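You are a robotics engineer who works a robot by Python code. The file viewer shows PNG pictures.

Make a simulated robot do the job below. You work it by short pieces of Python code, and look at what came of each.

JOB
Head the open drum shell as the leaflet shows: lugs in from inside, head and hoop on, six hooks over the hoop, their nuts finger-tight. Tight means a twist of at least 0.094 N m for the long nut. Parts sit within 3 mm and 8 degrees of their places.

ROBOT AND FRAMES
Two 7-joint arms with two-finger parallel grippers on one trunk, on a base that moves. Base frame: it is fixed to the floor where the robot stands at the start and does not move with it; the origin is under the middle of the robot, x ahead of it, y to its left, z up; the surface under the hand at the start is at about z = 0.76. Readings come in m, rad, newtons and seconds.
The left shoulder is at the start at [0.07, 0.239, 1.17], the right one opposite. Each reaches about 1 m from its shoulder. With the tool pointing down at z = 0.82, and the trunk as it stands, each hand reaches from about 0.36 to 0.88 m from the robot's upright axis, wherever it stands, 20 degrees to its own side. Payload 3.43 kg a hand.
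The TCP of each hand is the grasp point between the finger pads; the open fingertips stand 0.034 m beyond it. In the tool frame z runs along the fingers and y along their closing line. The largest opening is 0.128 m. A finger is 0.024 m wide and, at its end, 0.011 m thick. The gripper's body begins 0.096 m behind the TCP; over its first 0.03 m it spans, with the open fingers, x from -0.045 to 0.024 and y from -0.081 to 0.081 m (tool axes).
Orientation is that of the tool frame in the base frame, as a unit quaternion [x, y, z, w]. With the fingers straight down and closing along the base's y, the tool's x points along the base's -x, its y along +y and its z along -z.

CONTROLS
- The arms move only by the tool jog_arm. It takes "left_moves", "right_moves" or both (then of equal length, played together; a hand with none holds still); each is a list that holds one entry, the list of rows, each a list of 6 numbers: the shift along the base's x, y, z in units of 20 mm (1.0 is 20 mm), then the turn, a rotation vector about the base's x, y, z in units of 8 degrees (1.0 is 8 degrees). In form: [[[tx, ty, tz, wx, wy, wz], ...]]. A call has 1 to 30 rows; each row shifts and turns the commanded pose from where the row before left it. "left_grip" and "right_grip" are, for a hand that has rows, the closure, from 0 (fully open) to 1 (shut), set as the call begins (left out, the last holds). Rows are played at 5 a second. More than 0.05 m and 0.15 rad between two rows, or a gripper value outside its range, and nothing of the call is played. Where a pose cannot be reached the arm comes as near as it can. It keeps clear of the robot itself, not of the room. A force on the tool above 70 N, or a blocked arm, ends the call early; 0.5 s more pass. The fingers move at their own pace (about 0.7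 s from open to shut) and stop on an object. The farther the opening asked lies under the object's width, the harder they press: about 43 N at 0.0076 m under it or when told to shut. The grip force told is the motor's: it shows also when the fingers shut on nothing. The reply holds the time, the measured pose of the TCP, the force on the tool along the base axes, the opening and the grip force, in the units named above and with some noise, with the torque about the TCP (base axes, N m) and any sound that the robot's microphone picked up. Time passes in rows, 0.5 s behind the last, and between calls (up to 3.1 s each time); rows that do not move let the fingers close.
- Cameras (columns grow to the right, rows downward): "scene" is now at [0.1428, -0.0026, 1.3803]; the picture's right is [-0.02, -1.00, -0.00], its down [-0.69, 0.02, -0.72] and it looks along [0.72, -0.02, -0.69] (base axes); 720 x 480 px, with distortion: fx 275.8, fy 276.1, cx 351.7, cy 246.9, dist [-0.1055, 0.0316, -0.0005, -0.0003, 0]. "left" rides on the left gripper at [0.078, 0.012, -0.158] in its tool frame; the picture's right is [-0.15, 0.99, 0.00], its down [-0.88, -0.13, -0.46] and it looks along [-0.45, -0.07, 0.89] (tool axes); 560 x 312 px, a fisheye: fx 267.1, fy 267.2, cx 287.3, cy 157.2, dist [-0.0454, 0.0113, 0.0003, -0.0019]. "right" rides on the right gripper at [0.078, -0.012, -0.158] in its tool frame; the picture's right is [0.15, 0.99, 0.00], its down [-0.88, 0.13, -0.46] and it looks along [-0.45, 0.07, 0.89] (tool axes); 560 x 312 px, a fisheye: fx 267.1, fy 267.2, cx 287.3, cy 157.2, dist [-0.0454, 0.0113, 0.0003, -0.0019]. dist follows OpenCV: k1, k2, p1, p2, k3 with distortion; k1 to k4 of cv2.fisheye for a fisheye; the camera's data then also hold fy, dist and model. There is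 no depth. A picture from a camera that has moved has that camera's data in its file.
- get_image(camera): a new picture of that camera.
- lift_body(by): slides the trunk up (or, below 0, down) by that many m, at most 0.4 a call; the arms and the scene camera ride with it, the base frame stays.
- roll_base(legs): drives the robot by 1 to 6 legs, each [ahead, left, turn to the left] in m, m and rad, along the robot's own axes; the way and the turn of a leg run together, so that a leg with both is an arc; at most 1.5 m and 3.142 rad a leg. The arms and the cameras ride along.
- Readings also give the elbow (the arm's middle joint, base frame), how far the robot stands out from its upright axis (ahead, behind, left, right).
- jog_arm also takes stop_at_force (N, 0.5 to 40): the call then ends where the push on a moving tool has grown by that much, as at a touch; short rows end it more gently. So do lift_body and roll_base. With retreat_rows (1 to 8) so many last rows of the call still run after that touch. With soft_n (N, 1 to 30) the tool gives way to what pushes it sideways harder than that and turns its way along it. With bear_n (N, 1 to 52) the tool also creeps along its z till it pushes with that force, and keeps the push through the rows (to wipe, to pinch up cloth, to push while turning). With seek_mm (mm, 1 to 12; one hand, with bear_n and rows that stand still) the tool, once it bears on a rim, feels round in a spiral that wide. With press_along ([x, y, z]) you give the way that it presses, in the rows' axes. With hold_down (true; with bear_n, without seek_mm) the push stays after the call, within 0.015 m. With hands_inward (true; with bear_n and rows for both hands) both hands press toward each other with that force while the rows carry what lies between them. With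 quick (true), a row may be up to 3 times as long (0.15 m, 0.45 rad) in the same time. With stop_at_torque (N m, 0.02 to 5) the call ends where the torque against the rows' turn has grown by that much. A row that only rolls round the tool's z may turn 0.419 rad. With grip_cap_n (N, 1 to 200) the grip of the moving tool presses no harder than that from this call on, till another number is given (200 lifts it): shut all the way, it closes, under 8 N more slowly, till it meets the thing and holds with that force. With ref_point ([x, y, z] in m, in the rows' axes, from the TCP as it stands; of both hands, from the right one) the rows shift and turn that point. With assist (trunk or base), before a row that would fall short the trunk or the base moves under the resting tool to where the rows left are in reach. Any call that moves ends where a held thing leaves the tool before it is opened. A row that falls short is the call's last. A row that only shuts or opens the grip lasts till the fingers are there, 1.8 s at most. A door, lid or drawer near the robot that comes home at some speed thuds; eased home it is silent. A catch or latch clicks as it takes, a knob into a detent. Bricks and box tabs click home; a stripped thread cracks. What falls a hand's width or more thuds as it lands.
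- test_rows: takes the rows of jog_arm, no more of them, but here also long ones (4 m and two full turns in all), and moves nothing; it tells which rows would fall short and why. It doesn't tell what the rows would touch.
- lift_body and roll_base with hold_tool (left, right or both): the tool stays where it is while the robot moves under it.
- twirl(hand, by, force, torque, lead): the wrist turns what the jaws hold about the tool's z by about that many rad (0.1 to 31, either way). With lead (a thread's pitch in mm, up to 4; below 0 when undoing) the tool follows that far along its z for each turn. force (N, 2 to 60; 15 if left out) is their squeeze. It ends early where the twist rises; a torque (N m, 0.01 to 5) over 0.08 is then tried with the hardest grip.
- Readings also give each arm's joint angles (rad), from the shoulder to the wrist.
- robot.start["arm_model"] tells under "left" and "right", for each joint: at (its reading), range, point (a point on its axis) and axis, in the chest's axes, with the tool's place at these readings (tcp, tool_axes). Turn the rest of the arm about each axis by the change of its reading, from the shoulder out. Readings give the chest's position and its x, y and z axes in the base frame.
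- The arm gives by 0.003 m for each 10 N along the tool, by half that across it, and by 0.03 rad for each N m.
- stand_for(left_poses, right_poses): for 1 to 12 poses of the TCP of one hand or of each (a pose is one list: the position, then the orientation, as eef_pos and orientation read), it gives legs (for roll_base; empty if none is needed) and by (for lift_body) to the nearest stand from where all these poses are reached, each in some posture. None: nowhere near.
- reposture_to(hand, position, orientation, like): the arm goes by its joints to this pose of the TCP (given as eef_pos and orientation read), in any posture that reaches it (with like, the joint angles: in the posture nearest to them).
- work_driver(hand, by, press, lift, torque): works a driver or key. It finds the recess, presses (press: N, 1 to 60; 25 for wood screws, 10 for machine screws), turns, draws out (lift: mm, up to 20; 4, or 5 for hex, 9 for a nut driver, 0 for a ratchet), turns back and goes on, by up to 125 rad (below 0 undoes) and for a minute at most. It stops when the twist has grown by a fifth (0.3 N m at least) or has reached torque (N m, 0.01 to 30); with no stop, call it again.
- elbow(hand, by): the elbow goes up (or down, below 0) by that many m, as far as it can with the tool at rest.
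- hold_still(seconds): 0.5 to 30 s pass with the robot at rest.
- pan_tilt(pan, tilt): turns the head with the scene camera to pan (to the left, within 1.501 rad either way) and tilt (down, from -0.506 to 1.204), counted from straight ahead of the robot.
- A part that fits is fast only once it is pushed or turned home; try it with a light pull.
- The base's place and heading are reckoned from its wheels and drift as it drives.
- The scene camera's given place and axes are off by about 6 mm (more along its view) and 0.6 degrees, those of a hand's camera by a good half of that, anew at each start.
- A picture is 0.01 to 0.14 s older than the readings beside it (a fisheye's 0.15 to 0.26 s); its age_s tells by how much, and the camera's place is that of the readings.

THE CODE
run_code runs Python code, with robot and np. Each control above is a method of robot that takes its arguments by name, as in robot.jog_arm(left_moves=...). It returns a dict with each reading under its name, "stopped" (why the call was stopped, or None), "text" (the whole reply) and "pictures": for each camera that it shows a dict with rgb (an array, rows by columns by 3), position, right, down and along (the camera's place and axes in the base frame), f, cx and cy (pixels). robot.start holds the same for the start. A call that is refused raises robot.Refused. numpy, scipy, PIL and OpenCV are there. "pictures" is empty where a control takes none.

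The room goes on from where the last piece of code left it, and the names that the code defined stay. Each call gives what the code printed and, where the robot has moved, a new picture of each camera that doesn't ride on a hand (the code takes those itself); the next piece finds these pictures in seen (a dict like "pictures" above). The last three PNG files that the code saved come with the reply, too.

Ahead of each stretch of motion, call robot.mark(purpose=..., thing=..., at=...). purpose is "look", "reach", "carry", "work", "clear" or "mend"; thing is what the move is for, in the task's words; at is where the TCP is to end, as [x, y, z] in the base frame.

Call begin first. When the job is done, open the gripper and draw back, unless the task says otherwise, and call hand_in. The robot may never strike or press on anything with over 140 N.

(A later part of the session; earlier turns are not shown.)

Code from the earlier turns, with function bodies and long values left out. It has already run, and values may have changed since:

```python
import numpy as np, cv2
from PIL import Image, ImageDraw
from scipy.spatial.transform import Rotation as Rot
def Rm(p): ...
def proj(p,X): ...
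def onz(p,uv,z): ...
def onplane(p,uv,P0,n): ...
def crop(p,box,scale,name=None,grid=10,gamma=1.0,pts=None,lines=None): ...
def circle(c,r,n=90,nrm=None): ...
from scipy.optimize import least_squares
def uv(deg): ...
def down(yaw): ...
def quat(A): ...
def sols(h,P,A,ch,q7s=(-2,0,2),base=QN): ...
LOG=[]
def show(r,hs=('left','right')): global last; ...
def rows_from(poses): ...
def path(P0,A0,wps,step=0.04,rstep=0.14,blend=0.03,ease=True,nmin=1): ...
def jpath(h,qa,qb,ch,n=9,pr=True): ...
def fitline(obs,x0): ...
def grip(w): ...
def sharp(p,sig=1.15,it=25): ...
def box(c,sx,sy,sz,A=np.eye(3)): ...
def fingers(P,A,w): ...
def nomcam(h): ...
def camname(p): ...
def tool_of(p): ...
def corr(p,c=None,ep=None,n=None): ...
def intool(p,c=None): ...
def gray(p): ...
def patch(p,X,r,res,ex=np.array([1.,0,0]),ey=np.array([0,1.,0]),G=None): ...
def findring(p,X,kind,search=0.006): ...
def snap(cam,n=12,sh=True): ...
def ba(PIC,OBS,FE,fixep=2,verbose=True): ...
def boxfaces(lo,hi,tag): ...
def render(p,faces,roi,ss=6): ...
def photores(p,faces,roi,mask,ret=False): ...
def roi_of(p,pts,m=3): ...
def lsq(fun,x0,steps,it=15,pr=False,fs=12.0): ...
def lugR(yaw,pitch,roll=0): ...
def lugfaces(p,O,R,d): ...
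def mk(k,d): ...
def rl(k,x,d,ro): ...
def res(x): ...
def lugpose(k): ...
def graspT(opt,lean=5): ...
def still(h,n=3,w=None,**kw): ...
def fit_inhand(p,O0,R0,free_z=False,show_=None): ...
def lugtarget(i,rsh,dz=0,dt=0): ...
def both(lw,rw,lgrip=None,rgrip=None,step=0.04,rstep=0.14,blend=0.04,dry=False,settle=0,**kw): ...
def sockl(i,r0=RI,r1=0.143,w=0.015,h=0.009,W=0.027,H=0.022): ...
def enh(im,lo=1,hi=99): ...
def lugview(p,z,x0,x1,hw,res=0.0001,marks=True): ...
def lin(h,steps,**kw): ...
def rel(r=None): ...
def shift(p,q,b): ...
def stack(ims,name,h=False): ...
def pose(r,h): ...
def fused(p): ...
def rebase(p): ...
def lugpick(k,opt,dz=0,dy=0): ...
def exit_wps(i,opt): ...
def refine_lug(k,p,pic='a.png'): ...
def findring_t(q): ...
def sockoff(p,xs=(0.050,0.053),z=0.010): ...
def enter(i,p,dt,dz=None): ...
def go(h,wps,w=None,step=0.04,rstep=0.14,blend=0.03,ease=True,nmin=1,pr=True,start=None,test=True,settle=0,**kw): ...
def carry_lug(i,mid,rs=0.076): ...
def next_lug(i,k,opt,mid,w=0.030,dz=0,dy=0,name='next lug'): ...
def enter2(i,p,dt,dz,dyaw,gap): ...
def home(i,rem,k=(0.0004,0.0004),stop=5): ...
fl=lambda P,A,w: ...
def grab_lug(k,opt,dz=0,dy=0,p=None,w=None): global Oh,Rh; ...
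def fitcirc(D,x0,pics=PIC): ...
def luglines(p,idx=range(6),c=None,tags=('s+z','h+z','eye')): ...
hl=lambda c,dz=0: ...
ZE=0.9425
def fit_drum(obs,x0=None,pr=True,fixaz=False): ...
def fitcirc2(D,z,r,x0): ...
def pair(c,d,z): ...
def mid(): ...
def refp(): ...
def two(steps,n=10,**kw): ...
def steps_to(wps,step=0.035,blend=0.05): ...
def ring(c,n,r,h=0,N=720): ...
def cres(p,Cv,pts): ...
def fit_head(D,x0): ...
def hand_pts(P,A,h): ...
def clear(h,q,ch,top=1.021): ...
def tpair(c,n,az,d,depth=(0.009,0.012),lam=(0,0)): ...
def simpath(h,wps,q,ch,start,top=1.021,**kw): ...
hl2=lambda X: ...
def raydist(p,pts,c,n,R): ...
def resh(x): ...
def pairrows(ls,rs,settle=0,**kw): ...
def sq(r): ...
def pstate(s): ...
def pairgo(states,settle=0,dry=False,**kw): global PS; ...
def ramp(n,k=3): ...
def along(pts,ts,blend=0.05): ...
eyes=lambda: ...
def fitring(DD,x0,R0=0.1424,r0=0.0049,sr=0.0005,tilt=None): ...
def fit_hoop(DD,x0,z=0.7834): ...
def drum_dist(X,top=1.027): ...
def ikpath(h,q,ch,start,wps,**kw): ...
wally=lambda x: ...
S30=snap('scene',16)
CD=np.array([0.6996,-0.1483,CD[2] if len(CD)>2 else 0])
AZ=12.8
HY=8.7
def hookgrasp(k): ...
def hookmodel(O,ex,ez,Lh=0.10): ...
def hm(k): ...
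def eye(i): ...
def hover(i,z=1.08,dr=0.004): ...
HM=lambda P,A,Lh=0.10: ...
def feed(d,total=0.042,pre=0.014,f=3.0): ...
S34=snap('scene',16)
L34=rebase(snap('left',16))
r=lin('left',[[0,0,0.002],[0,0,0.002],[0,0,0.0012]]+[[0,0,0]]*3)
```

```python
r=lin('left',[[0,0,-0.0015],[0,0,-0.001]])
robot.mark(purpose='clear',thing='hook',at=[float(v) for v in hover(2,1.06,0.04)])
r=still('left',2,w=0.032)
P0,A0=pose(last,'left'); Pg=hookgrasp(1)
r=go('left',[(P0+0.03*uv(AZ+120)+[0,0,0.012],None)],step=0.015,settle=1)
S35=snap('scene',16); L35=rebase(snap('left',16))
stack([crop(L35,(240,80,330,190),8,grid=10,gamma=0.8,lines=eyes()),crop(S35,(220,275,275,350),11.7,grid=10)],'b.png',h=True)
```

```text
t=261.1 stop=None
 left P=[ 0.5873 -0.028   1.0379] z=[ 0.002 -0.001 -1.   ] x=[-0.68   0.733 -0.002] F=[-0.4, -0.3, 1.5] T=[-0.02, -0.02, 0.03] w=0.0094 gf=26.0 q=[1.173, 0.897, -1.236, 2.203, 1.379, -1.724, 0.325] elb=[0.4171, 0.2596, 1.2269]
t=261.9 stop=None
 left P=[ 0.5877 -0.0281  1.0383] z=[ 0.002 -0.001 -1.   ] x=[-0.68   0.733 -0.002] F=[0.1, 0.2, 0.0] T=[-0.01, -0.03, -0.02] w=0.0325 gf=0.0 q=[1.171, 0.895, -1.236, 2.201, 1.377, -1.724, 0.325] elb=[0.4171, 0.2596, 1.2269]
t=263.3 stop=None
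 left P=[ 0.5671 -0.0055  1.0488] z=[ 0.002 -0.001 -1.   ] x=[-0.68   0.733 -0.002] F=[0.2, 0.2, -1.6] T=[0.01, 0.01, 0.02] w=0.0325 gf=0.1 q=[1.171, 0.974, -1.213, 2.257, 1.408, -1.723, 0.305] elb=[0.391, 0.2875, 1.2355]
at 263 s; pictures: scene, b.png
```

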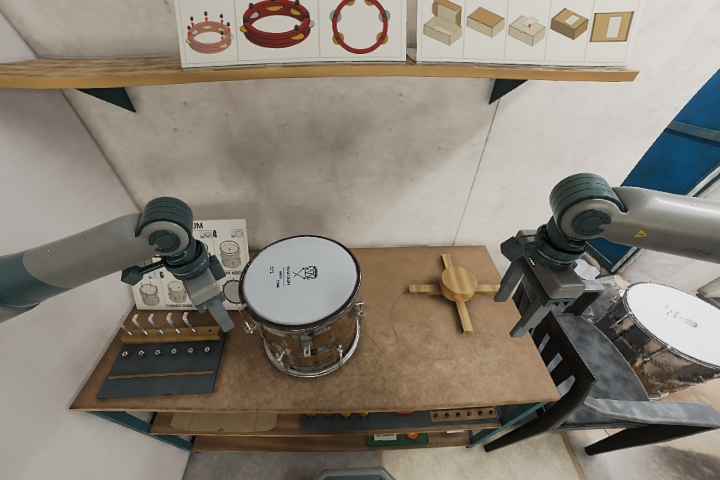

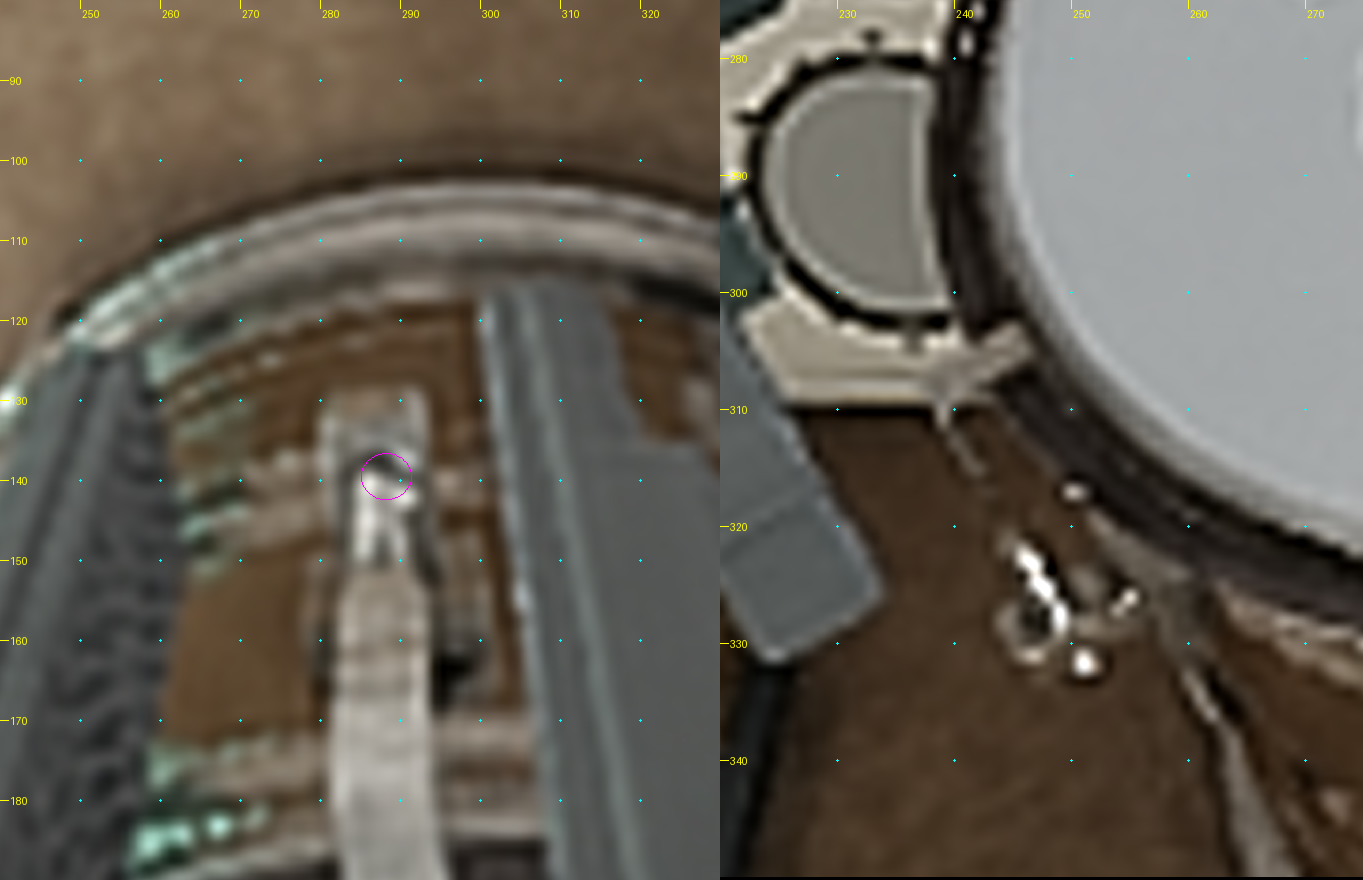

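```python
def reach_hook(k,via=[],turn=None):
    Pg=hookgrasp(k); robot.mark(purpose='reach',thing='hook',at=[float(v) for v in Pg])
    wps=via+[(Pg+[0,0,0.075],down(HY) if turn is None else ('yaw',turn)),(Pg+[0,0,0.03],down(HY)),(Pg,None)]
    r=go('left',wps,step=0.035,blend=0.02,settle=2)
    global LH
    LH=rebase(snap('left',12)); P,A=fused(LH); print('off',A.T@(Pg-P))
    crop(LH,(220,70,380,200),5,'b.png',grid=10,gamma=0.8,lines=hm(k)+(hm(k+1) if k<5 else []))
reach_hook(1)
```

```text
t=266.8 stop=None
 left P=[0.6356 0.1951 0.8878] z=[ 0.  0. -1.] x=[-0.989 -0.15  -0.   ] F=[0.6, 0.3, -0.1] T=[0.02, 0.01, -0.02] w=0.0325 gf=0.0 q=[0.909, 1.098, -1.208, 1.653, 1.26, -1.358, 0.583] elb=[0.3218, 0.3067, 1.2039]
off [0.     0.0019 0.002 ]
at 267 s; pictures: scene, b.png
```

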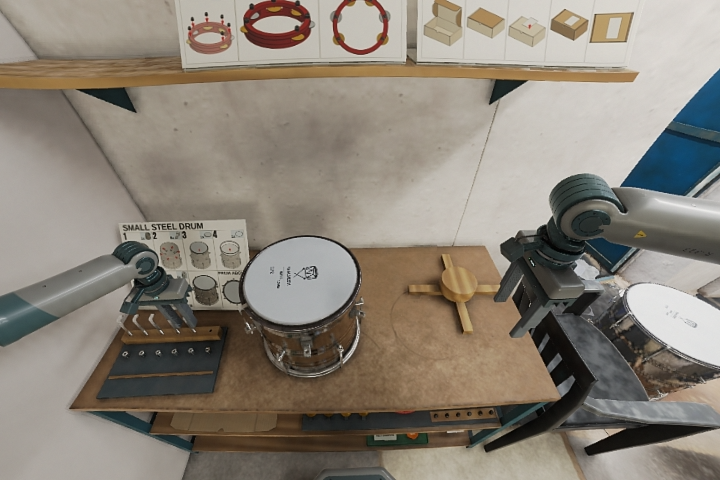

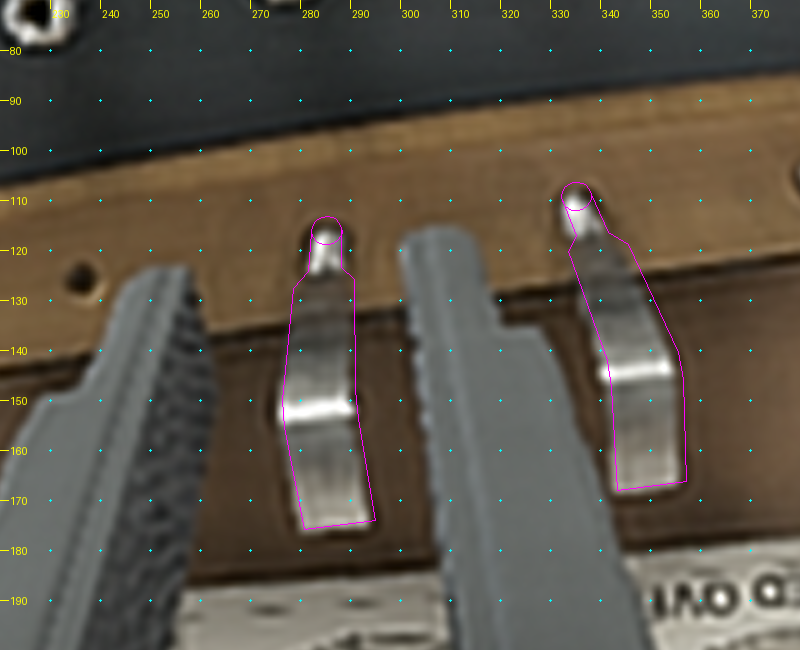

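```python
def polar(a,r,z): return np.r_[CD[:2],z]+r*uv(a)
def take_hook(k,dy=0.0):
    P,A=fused(LH); d=hookgrasp(k)+dy*uv(HY+90)-P
    r=robot.jog_arm(left_moves=[[[float(v) for v in np.r_[d/0.02,0,0,0]],[0.]*6,[0.]*6,[0.]*6,[0.]*6]],left_grip=1.0,grip_cap_n=20); show(r,['left'])
    assert 0.007<r['left_gripper_width']<0.012
def carry_hook(i,via):
    robot.mark(purpose='carry',thing='hook',at=[float(v) for v in hover(i,1.038,0.0062)])
    P0,A0=pose(last,'left')
    pp=path(P0,A0,[(P0+[0,0,0.036],None)],step=0.012,ease=False)
    pp=pp+path(*pp[-1],[(P0+[0,0,0.075],None)]+via+[(hover(i,1.073,0.0062),down(AZ+60*i+180))],step=0.035,blend=0.025)[1:]
    rows=rows_from(pp)+[[0.]*6]*3; runrows('left',rows)
    look_hook(i)
def runrows(h,rows,test=True,**kw):
    if test:
        tr=rows
        while len(tr)>30:
            tr=[list(np.r_[np.array(a[:3])+b[:3],(Rot.from_rotvec(np.radians(8)*np.array(b[3:]))*Rot.from_rotvec(np.radians(8)*np.array(a[3:]))).as_rotvec()/np.radians(8)]) for a,b in zip(tr[::2],(tr+[[0.]*6])[1::2])]
        t=robot.test_rows(**{h+'_moves':[[[float(v) for v in x] for x in tr]]})['text']
        if 'every row is in reach' not in t: raise Exception(t)
    nch=int(np.ceil(len(rows)/30)); sz=int(np.ceil(len(rows)/nch))
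    for j in range(0,len(rows),sz):
        r=robot.jog_arm(**{h+'_moves':[rows[j:j+sz]]},**kw)
        if r['stopped']: break
    show(r,[h]); return r
def look_hook(i):
    global LH,SH
    LH=rebase(snap('left',16)); SH=snap('scene',12); P,A=fused(LH); u=proj(SH,eye(i))[0]
    stack([crop(LH,(263,88,305,135),16,grid=5,gamma=0.9,lines=eyes()+[circle(P+A@[-0.006,-0.0005,0.115],0.003)]),crop(SH,(u[0]-20,u[1]-35,u[0]+20,u[1]+12),16,grid=10,lines=eyes()+[circle(P+A@[-0.006,-0.0005,0.115],0.003)])],'b.png',h=True)
    print('pred eye',proj(LH,eye(i)),'pred end',proj(LH,P+A@[-0.006,-0.0005,0.115]))
def aim(i,uend,ueye,zt=0.115):
    P,A=fused(LH); Y=onplane(LH,uend,P+A@[0,0,zt],A[:,2])[0]; E_=onz(LH,ueye,ZE)[0]; d=E_-Y; a=AZ+60*i
    print('end in tool',A.T@(Y-P),'eye err',E_-eye(i),'shift radial %.4f tang %.4f'%(d@uv(a),d@uv(a+90))); d[2]=0; return d
take_hook(1)
carry_hook(3,[(polar(125,0.225,1.06),down(HY)),(polar(150,0.195,1.08),None),(polar(175,0.19,1.08),down(12.8))])
```

```text
t=268.4 stop=None
 left P=[0.6366 0.1985 0.8841] z=[-0.002 -0.002 -1.   ] x=[-0.988 -0.152  0.002] F=[0.4, 1.5, -0.8] T=[0.08, -0.02, 0.01] w=0.0093 gf=24.6 q=[0.908, 1.094, -1.208, 1.644, 1.26, -1.356, 0.578] elb=[0.3219, 0.3058, 1.2051]
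t=273.3 stop=None
 left P=[ 0.537  -0.1842  1.0744] z=[ 0.004  0.    -1.   ] x=[-0.975 -0.221 -0.004] F=[-0.4, 0.1, -0.5] T=[-0.01, 0.03, 0.0] w=0.0093 gf=24.4 q=[1.375, 0.539, -1.41, 2.334, 1.484, -1.73, 1.894] elb=[0.5308, 0.1499, 1.2601]
pred eye [[283.4101 108.3377]] pred end [[283.416 110.954]]
at 273 s; pictures: scene, b.png
```

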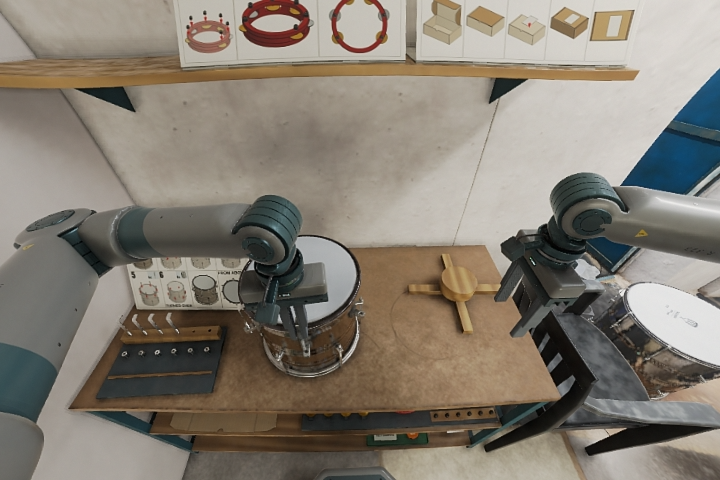

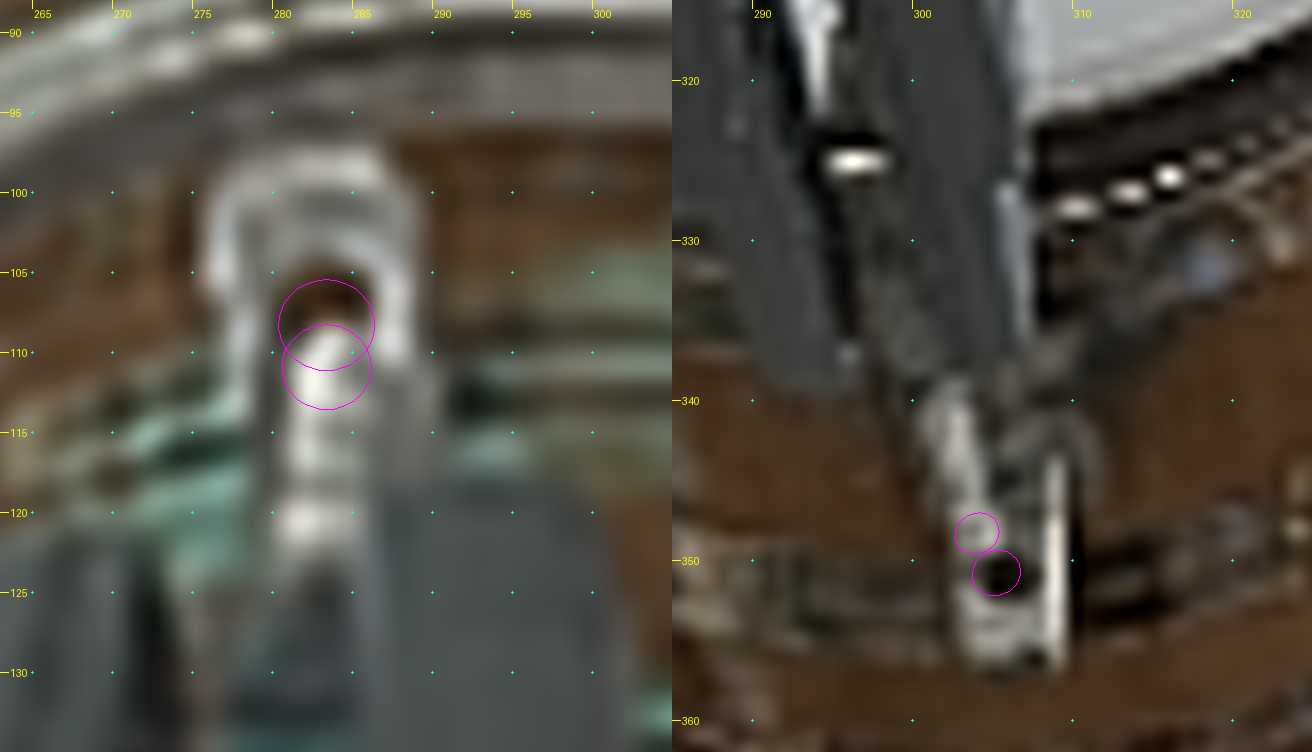

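```python
def feed_hook(d,zseat=1.0378):
    z0=fused(LH)[0][2]; tot=z0-zseat+0.0008; pre=max(0.004,z0-1.064); n=int(np.ceil((tot-pre)/0.0025)); 
    st=[d*0.5+[0,0,-pre*0.3],d*0.5+[0,0,-pre*0.4],[0,0,-pre*0.3]]+[[0,0,-(tot-pre)/n]]*n+[[0,0,0]]*2
    r=lin('left',st,stop_at_force=4.5)
    global LH2
    LH2=rebase(snap('left',12)); S=snap('scene',8)
    crop(LH2,(250,90,320,190),7,'b.png',grid=10,gamma=0.8,lines=eyes()); return r
d=aim(3,(283.7,111),(283.1,107.3),0.114)
r=feed_hook(d,1.037)
```

```text
end in tool [-0.0058 -0.0001  0.114 ] eye err [-0.0012 -0.0004  0.    ] shift radial -0.0009 tang 0.0011
t=277.0 stop=stopped in row 16 (left hand): the force on the tool changed by as much as was asked; the commanded pose now lies on the row's line, as far along as the tool got
 left P=[ 0.5388 -0.1854  1.0382] z=[ 0.004  0.    -1.   ] x=[-0.975 -0.221 -0.004] F=[-0.6, 1.4, 0.6] T=[-0.01, 0.0, -0.03] w=0.0093 gf=23.8 q=[1.312, 0.539, -1.457, 2.314, 1.386, -1.705, 1.871] elb=[0.5282, 0.1504, 1.2368]
{'stopped in row 16 (left hand)': "the force on the tool changed by as much as was asked; the commanded pose now lies on the row's line, as far along as the tool got"}
at 277 s; pictures: scene, b.png
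```

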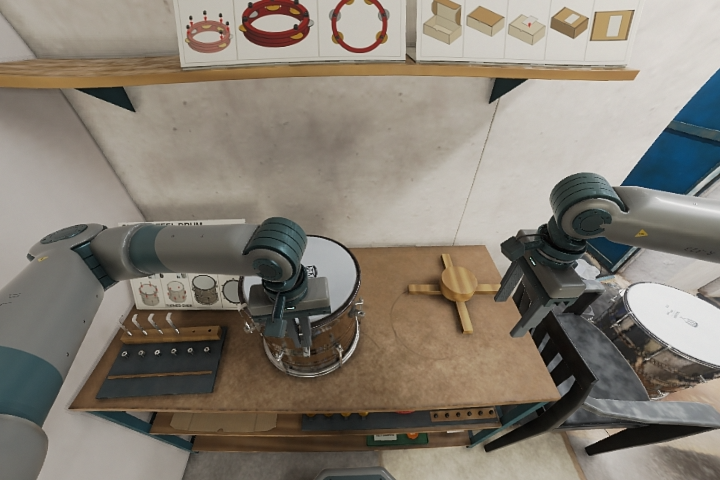

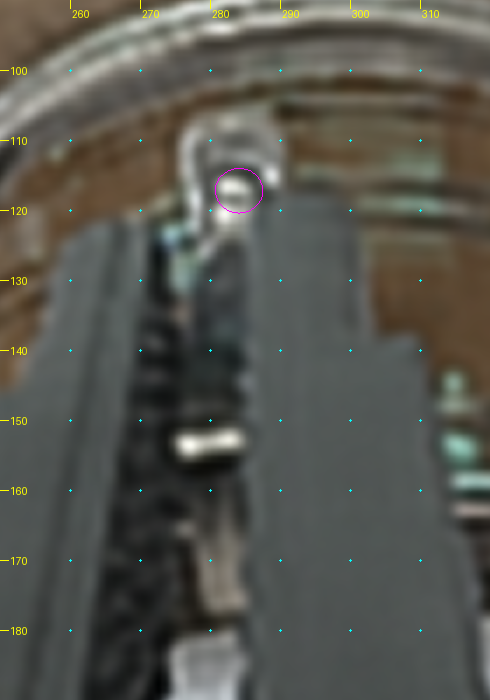

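```python
def release_hook():
    P0,A0=pose(last,'left'); robot.mark(purpose='clear',thing='hook',at=[float(v) for v in P0+[0,0,0.05]])
    r=robot.jog_arm(left_moves=[[[0.]*6]],left_grip=grip(0.032)); LOG.append(r); globals()['last']=r
    assert r['left_gripper_width']>0.025, r['left_gripper_width']
    return pose(last,'left')[0]
P0=release_hook()
reach_hook(2,[(P0+[0,0,0.055],None),([0.59,0.08,1.09],None)])
S=snap('scene',12); crop(S,(220,220,380,380),6,'a.png',grid=0)
```

```text
t=282.7 stop=None
 left P=[0.6293 0.2443 0.8839] z=[ 0.002 -0.002 -1.   ] x=[-0.989 -0.15  -0.002] F=[0.5, 0.0, 0.4] T=[0.01, 0.0, 0.03] w=0.0323 gf=0.0 q=[1.07, 1.161, -1.443, 1.571, 1.365, -1.234, 0.483] elb=[0.3145, 0.3209, 1.2379]
off [ 0.0001  0.0018 -0.0018]
at 283 s; pictures: scene, b.png, a.png
```

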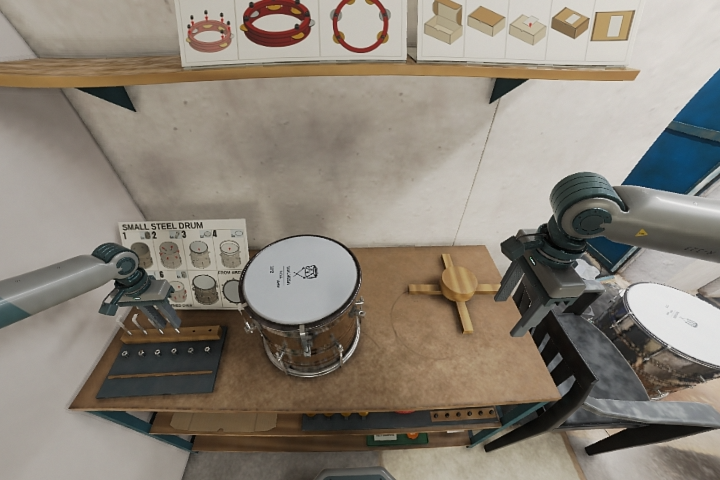

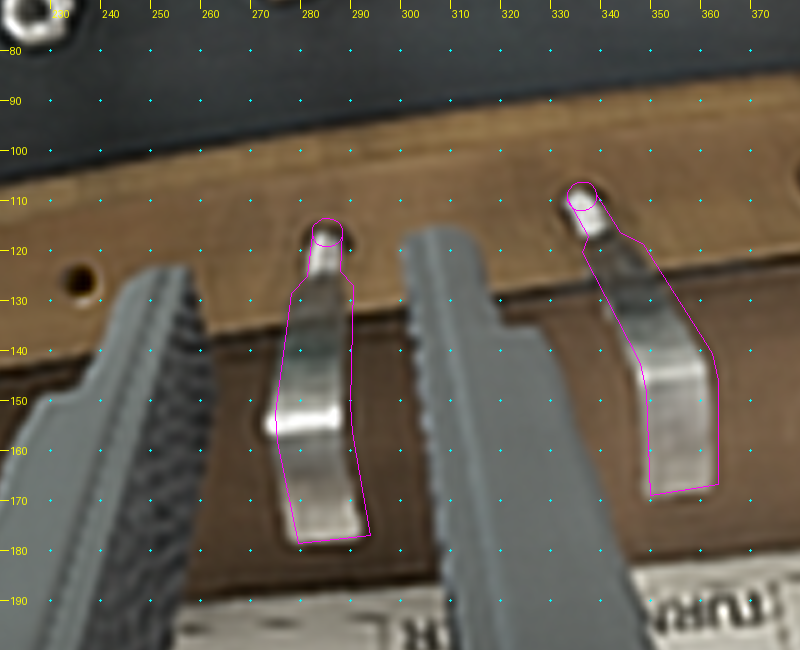

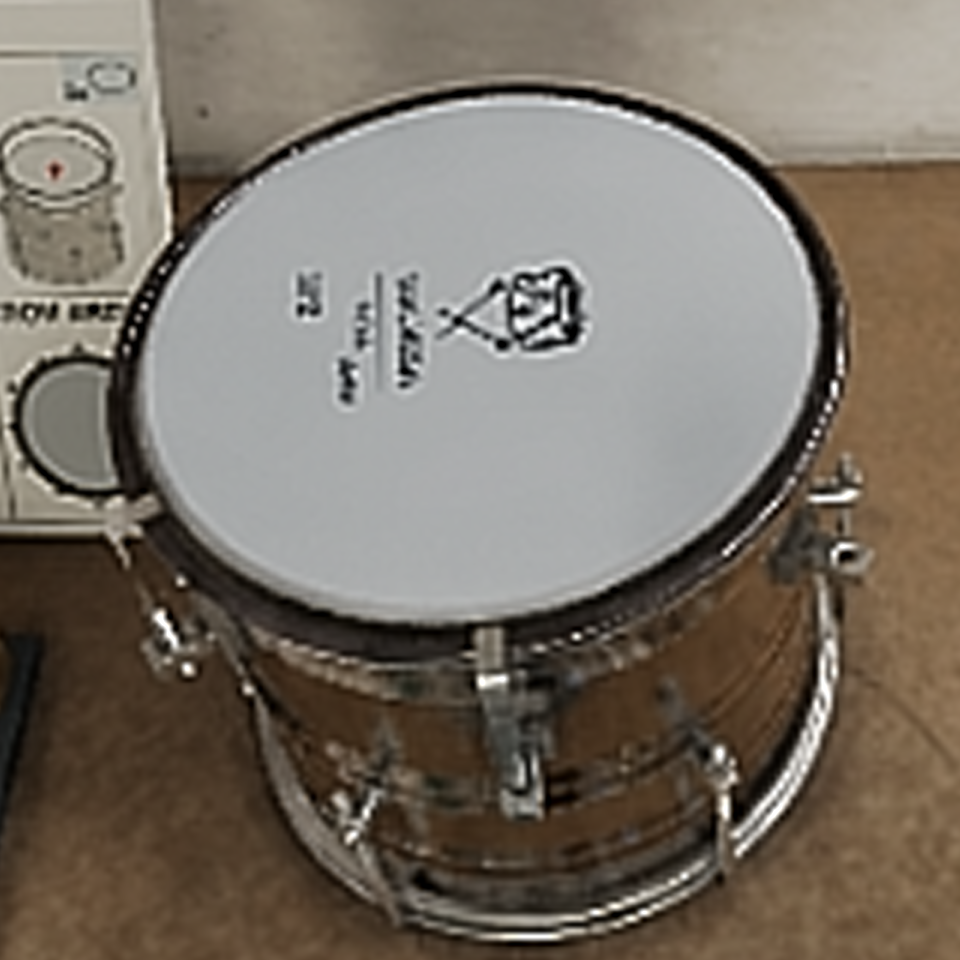

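```python
take_hook(2,0.0)
carry_hook(4,[([0.635,0.07,1.168],down(25)),(polar(252.8,0.178,1.168),down(66)),(polar(252.8,0.172,1.11),down(72.8))])
```

```text
t=284.2 stop=None
 left P=[0.6287 0.2489 0.8868] z=[ 0.    -0.002 -1.   ] x=[-0.988 -0.152  0.   ] F=[1.4, 0.6, 0.9] T=[0.06, 0.01, 0.03] w=0.0095 gf=26.8 q=[1.073, 1.164, -1.442, 1.571, 1.37, -1.241, 0.478] elb=[0.3133, 0.3177, 1.236]
t=291.1 stop=None
 left P=[ 0.6503 -0.3061  1.0733] z=[ 0.  0. -1.] x=[-0.296 -0.955 -0.   ] F=[-0.1, 0.8, -0.9] T=[-0.03, -0.01, -0.01] w=0.0090 gf=25.6 q=[1.471, 0.225, -1.522, 1.838, 1.48, -1.623, 2.777] elb=[0.5925, 0.0275, 1.2974]
pred eye [[283.5312 107.9047]] pred end [[283.2995 110.9157]]
at 291 s; pictures: scene, b.png
```

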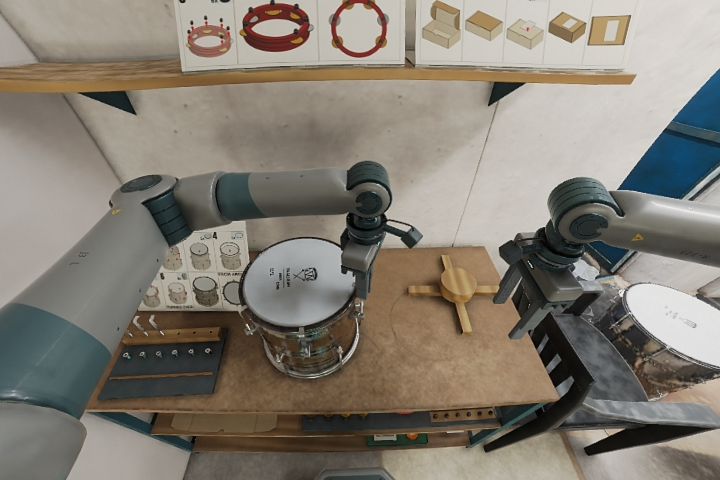

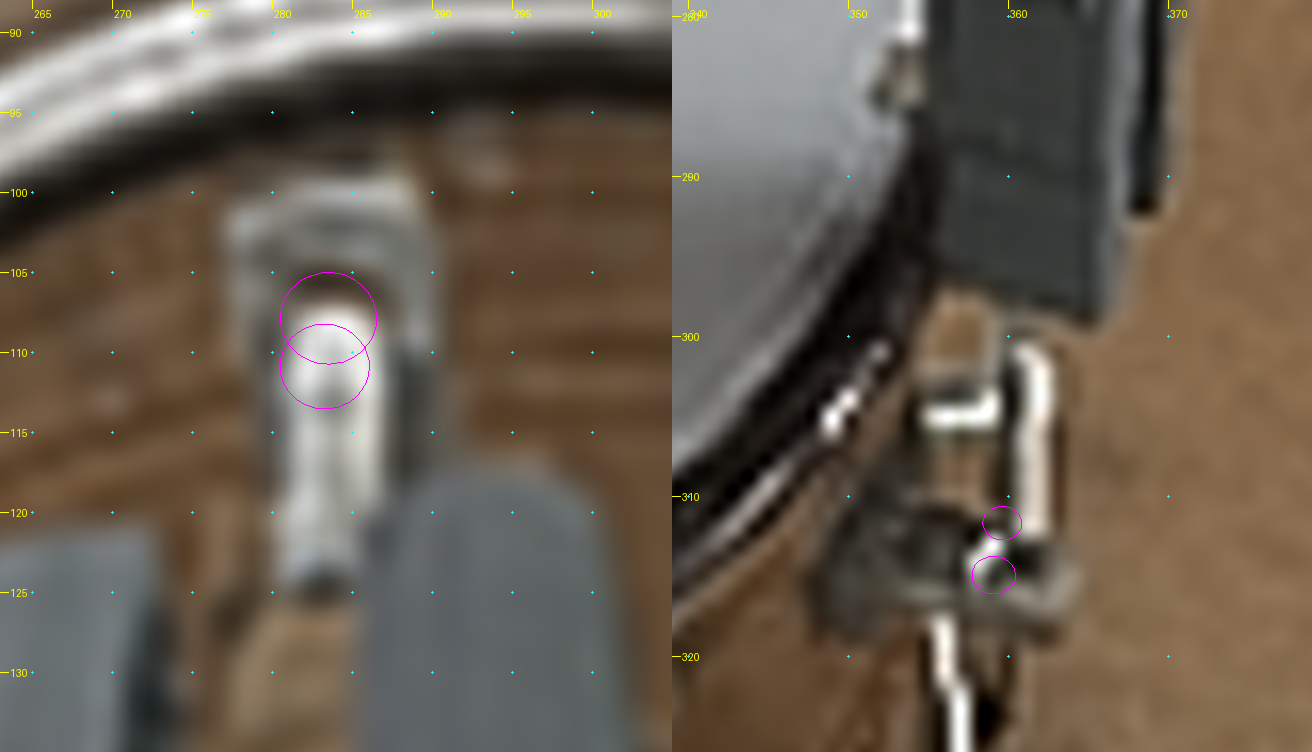

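```python
d=aim(4,(284,109.8),(284.2,108.3),0.1162)
r=feed_hook(d,1.039)
```

```text
end in tool [-0.0052  0.0004  0.1162] eye err [-0.0005  0.0008  0.    ] shift radial -0.0026 tang 0.0003
t=294.5 stop=stopped in row 14 (left hand): the force on the tool changed by as much as was asked; the commanded pose now lies on the row's line, as far along as the tool got
 left P=[ 0.6529 -0.3028  1.0456] z=[ 0.     0.003 -1.   ] x=[-0.296 -0.955 -0.003] F=[0.4, 0.4, 0.1] T=[0.02, 0.0, -0.03] w=0.0090 gf=25.8 q=[1.429, 0.229, -1.548, 1.826, 1.431, -1.599, 2.765] elb=[0.5915, 0.03, 1.2766]
{'stopped in row 14 (left hand)': "the force on the tool changed by as much as was asked; the commanded pose now lies on the row's line, as far along as the tool got"}
at 294 s; pictures: scene, b.png
```

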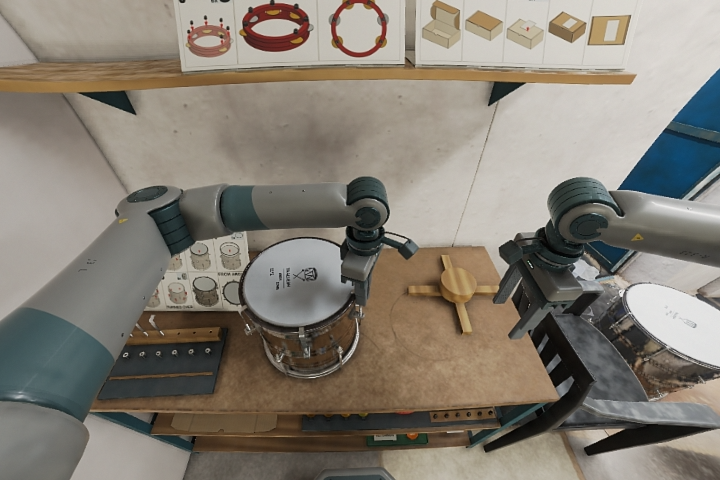

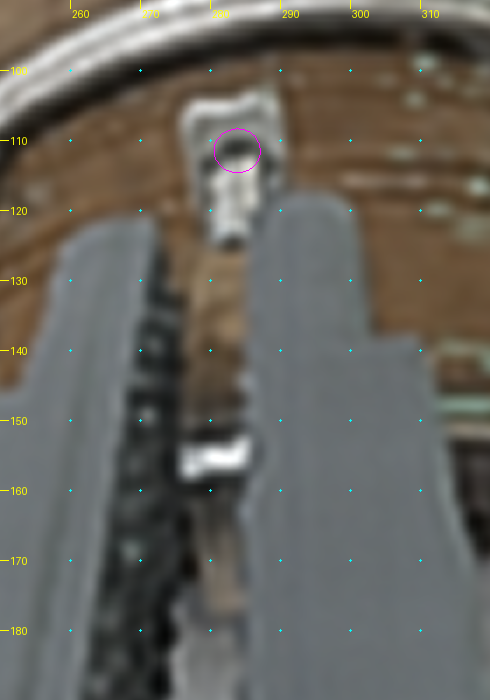

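```python
o=uv(252.8)
r=lin('left',[0.001*o,0.0008*o+[0,0,-0.001]]+[[0,0,-0.0015]]*5+[[0,0,0]]*2,stop_at_force=4.5)
LH2=rebase(snap('left',12)); S=snap('scene',12)
stack([crop(LH2,(250,90,320,190),7,grid=10,gamma=0.8,lines=eyes()),crop(S,(335,270,385,330),11.6,grid=10)],'b.png',h=True)
```

```text
t=295.9 stop=stopped in row 5 (left hand): the force on the tool changed by as much as was asked; the commanded pose now lies on the row's line, as far along as the tool got
 left P=[ 0.6526 -0.3049  1.045 ] z=[ 0.     0.003 -1.   ] x=[-0.296 -0.955 -0.003] F=[0.7, -0.2, -0.2] T=[0.0, 0.0, -0.03] w=0.0090 gf=25.8 q=[1.429, 0.225, -1.546, 1.824, 1.431, -1.6, 2.766] elb=[0.5903, 0.0294, 1.277]
{'stopped in row 5 (left hand)': "the force on the tool changed by as much as was asked; the commanded pose now lies on the row's line, as far along as the tool got"}
at 296 s; pictures: scene, b.png
```

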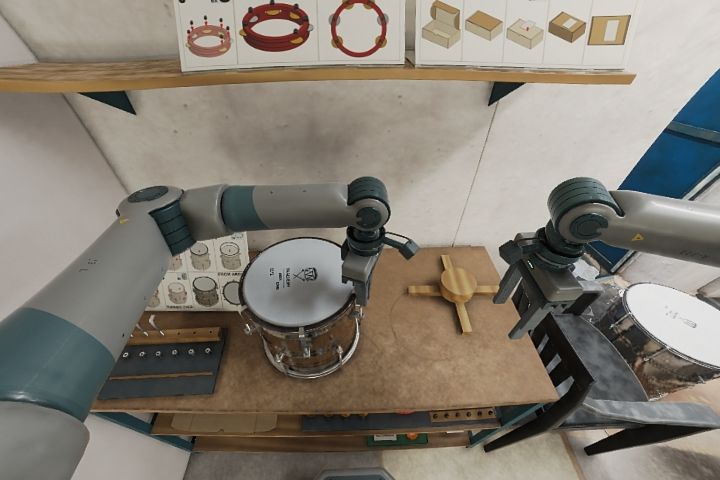

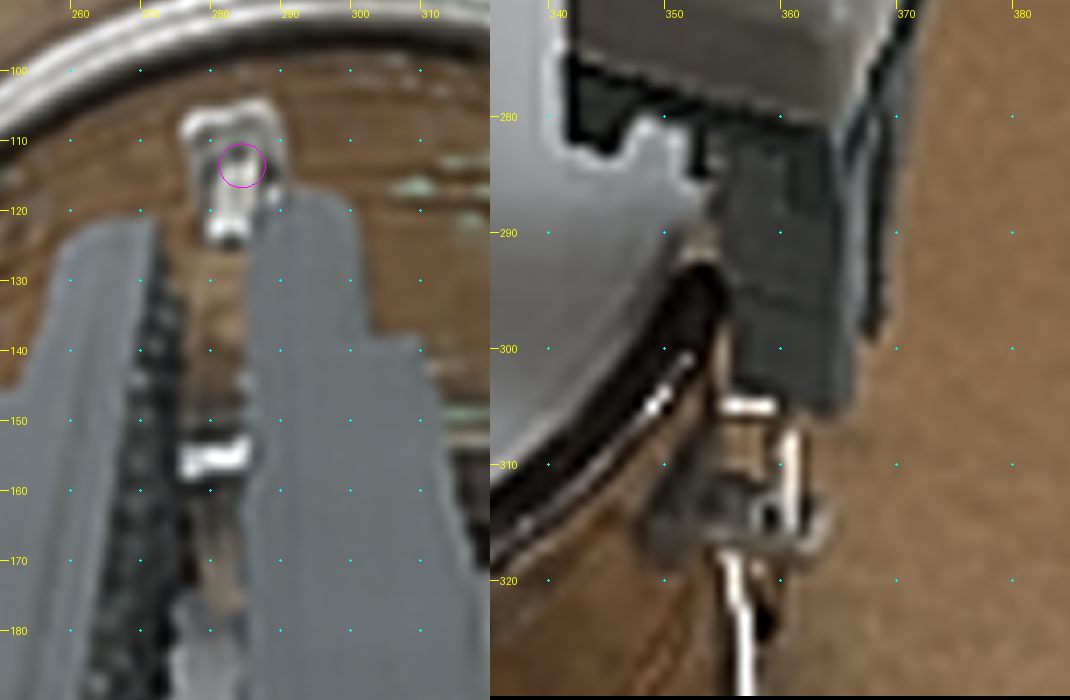

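```python
from scipy.ndimage import map_coordinates, gaussian_filter1d
def edgepts(p,c,n,R,azs,sign,rng=2.5,chan=None,kind='edge'):
    Gm=p['rgb0'].mean(2) if chan is None else p['rgb0']@np.array(chan,np.float32); out=[]
    n=np.array(n,float)/np.linalg.norm(n)
    for a in azs:
        f=lambda a,R:(lambda e:np.array(c)+R*e/np.linalg.norm(e))(uv(a)-n*(uv(a)@n))
        u0=proj(p,f(a,R))[0]; t=proj(p,f(a+1,R))[0]-proj(p,f(a-1,R))[0]; t/=np.linalg.norm(t); m=np.array([t[1],-t[0]])
        if m@(proj(p,f(a,R+0.003))[0]-u0)<0: m=-m
        s=np.arange(-rng-1,rng+1.01,0.1); pr=np.mean([map_coordinates(Gm,[(u0[1]+s*m[1]+k*t[1]),(u0[0]+s*m[0]+k*t[0])],order=3) for k in(-1,0,1)],0)
        g=sign*(gaussian_filter1d(pr,4,order=1) if kind=='edge' else gaussian_filter1d(pr,3)); g[:10]=-1e9; g[-10:]=-1e9; j=g.argmax(); out.append(u0+s[j]*m)
    return np.array(out)
def fitc(sets,x0,R=None,rt=0,pr=True):
    def res(x):
        o=[]
        for p,pts in sets: o+=list((raydist(p,pts,x[:3],[x[3],x[4],1],x[5])-rt)*1000)
        return np.array(o+([(x[5]-R)/1e-4] if R else []))
    hs=[2e-4]*3+[1e-3]*2+[2e-4]
    s=least_squares(res,x0,x_scale=[1e-3]*3+[0.01]*2+[1e-3],loss='soft_l1',f_scale=0.5,jac=lambda x:np.stack([(res(x+np.eye(6)[i]*h_)-res(x-np.eye(6)[i]*h_))/(2*h_) for i,h_ in enumerate(hs)],1))
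    x=s.x; print(np.round(x,4),'rms %.2f'%np.sqrt(np.mean(s.fun**2)),'tilt %.2f high side az %.0f'%(np.degrees(np.hypot(x[3],x[4])),np.degrees(np.arctan2(-x[4],-x[3])))); return x
# far half of the hoop's outer edge, near half of the hoop's inner edge can't be one curve: use the film's bright/dark edge and the hoop's outline separately
Sn=S30
az_=np.arange(0,360,8.)
pf=edgepts(Sn,[0.699,-0.148,1.026],[0,0,1],0.1375,az_,-1,rng=3)
po=edgepts(Sn,[0.699,-0.148,1.021],[0,0,1],0.150,az_,1,rng=3)
im=crop(Sn,(230,225,370,345),9,grid=0); dr=ImageDraw.Draw(im)
for q,cn in((pf,'red'),(po,'cyan')):
    for u_,v_ in q: dr.ellipse([(u_-230)*9-2,(v_-225)*9-2,(u_-230)*9+2,(v_-225)*9+2],outline=cn)
im.save('a.png')
crop(S,(230,225,370,370),8,'b.png',grid=0)
```

```text
at 296 s; pictures: a.png, b.png
```

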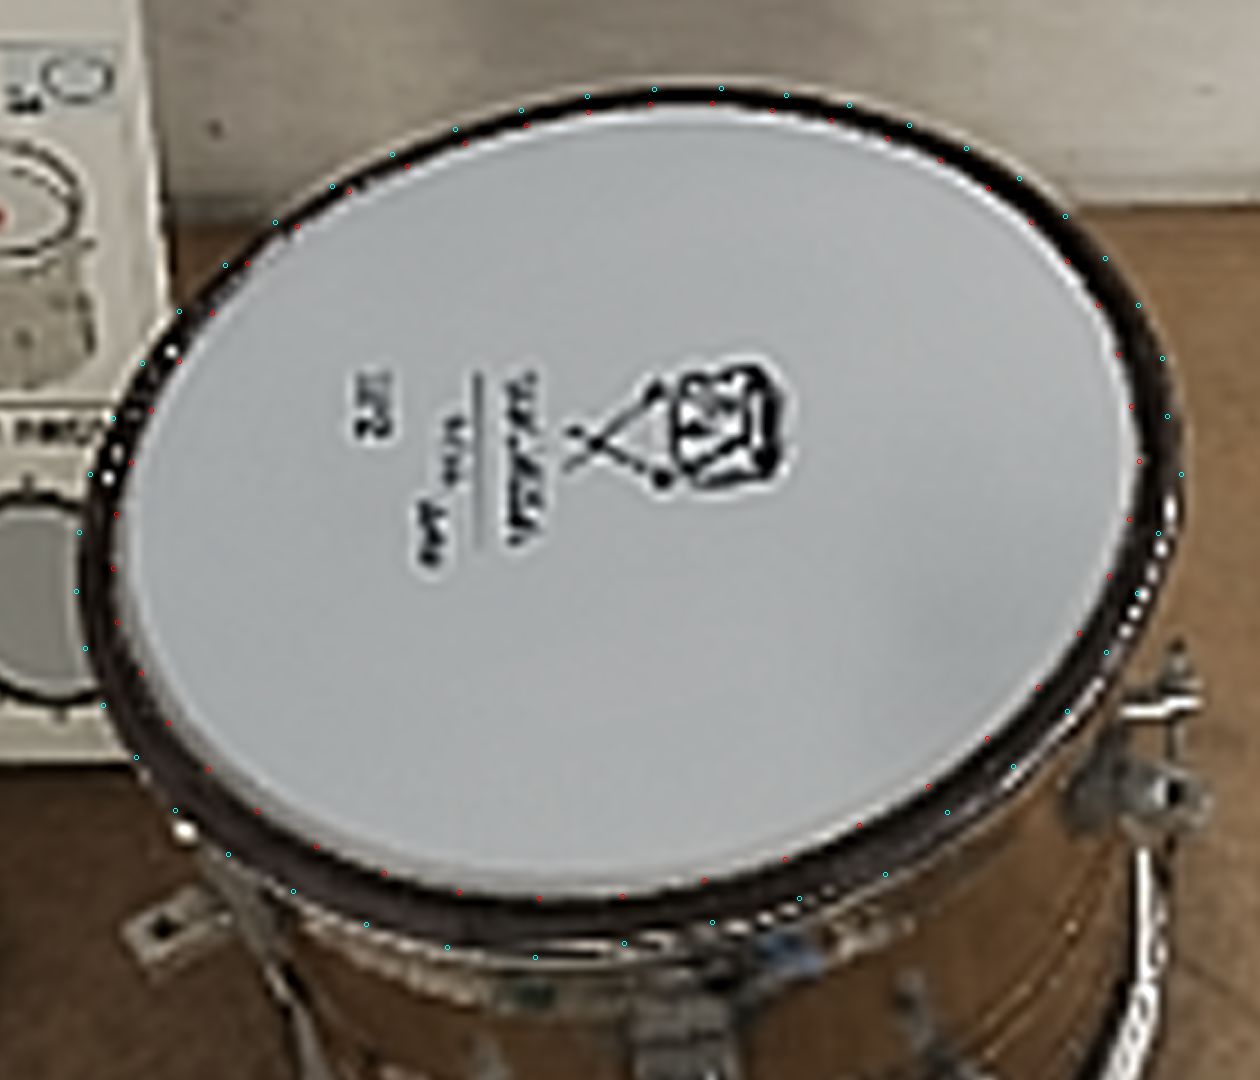

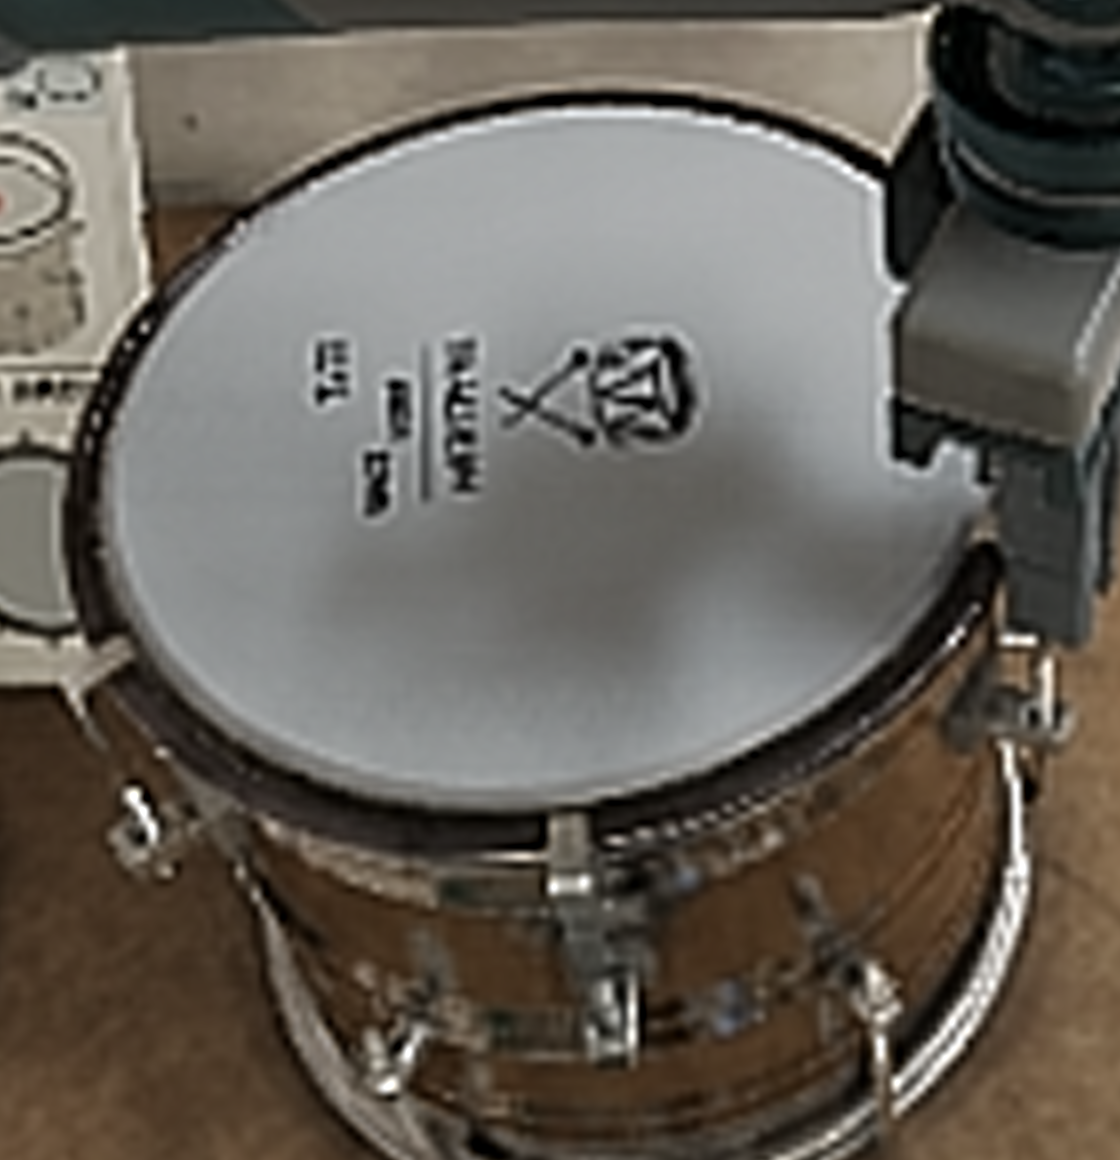

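```python
LH2=rebase(snap('left',24))
stack([crop(L34,(235,130,340,215),6,grid=10,gamma=0.8),crop(LH2,(235,130,340,215),6,grid=10,gamma=0.8)],'a.png',h=True)
for nm,p,vb,zt in(('hook0',L34,152.5,0.0145),('hook2',LH2,155.3,0.016)):
    P,A=tool_of(p); Y=onplane(p,(280.3,vb),P+A@[0,0,zt],A[:,2])[0]; print(nm,A.T@(Y-P),'r bend %.4f'%np.hypot(*(Y-CD)[:2]),'r tcp %.4f'%np.hypot(*(P-CD)[:2]),P[2])
Sa=snap('scene',32)
crop(Sa,(335,275,375,325),18,'b.png',grid=5,gamma=0.8)
stack([crop(L34,(100,60,480,215),3.3,grid=10,gamma=0.8),crop(LH2,(100,60,480,215),3.3,grid=10,gamma=0.8)],'c.png')
```

```text
hook0 [-0.0069 -0.0017  0.0145] r bend 0.1579 r tcp 0.1648 1.0377230309157865
hook2 [-0.0098 -0.0022  0.016 ] r bend 0.1542 r tcp 0.1640 1.0448274645518318
at 296 s; pictures: a.png, b.png, c.png
```

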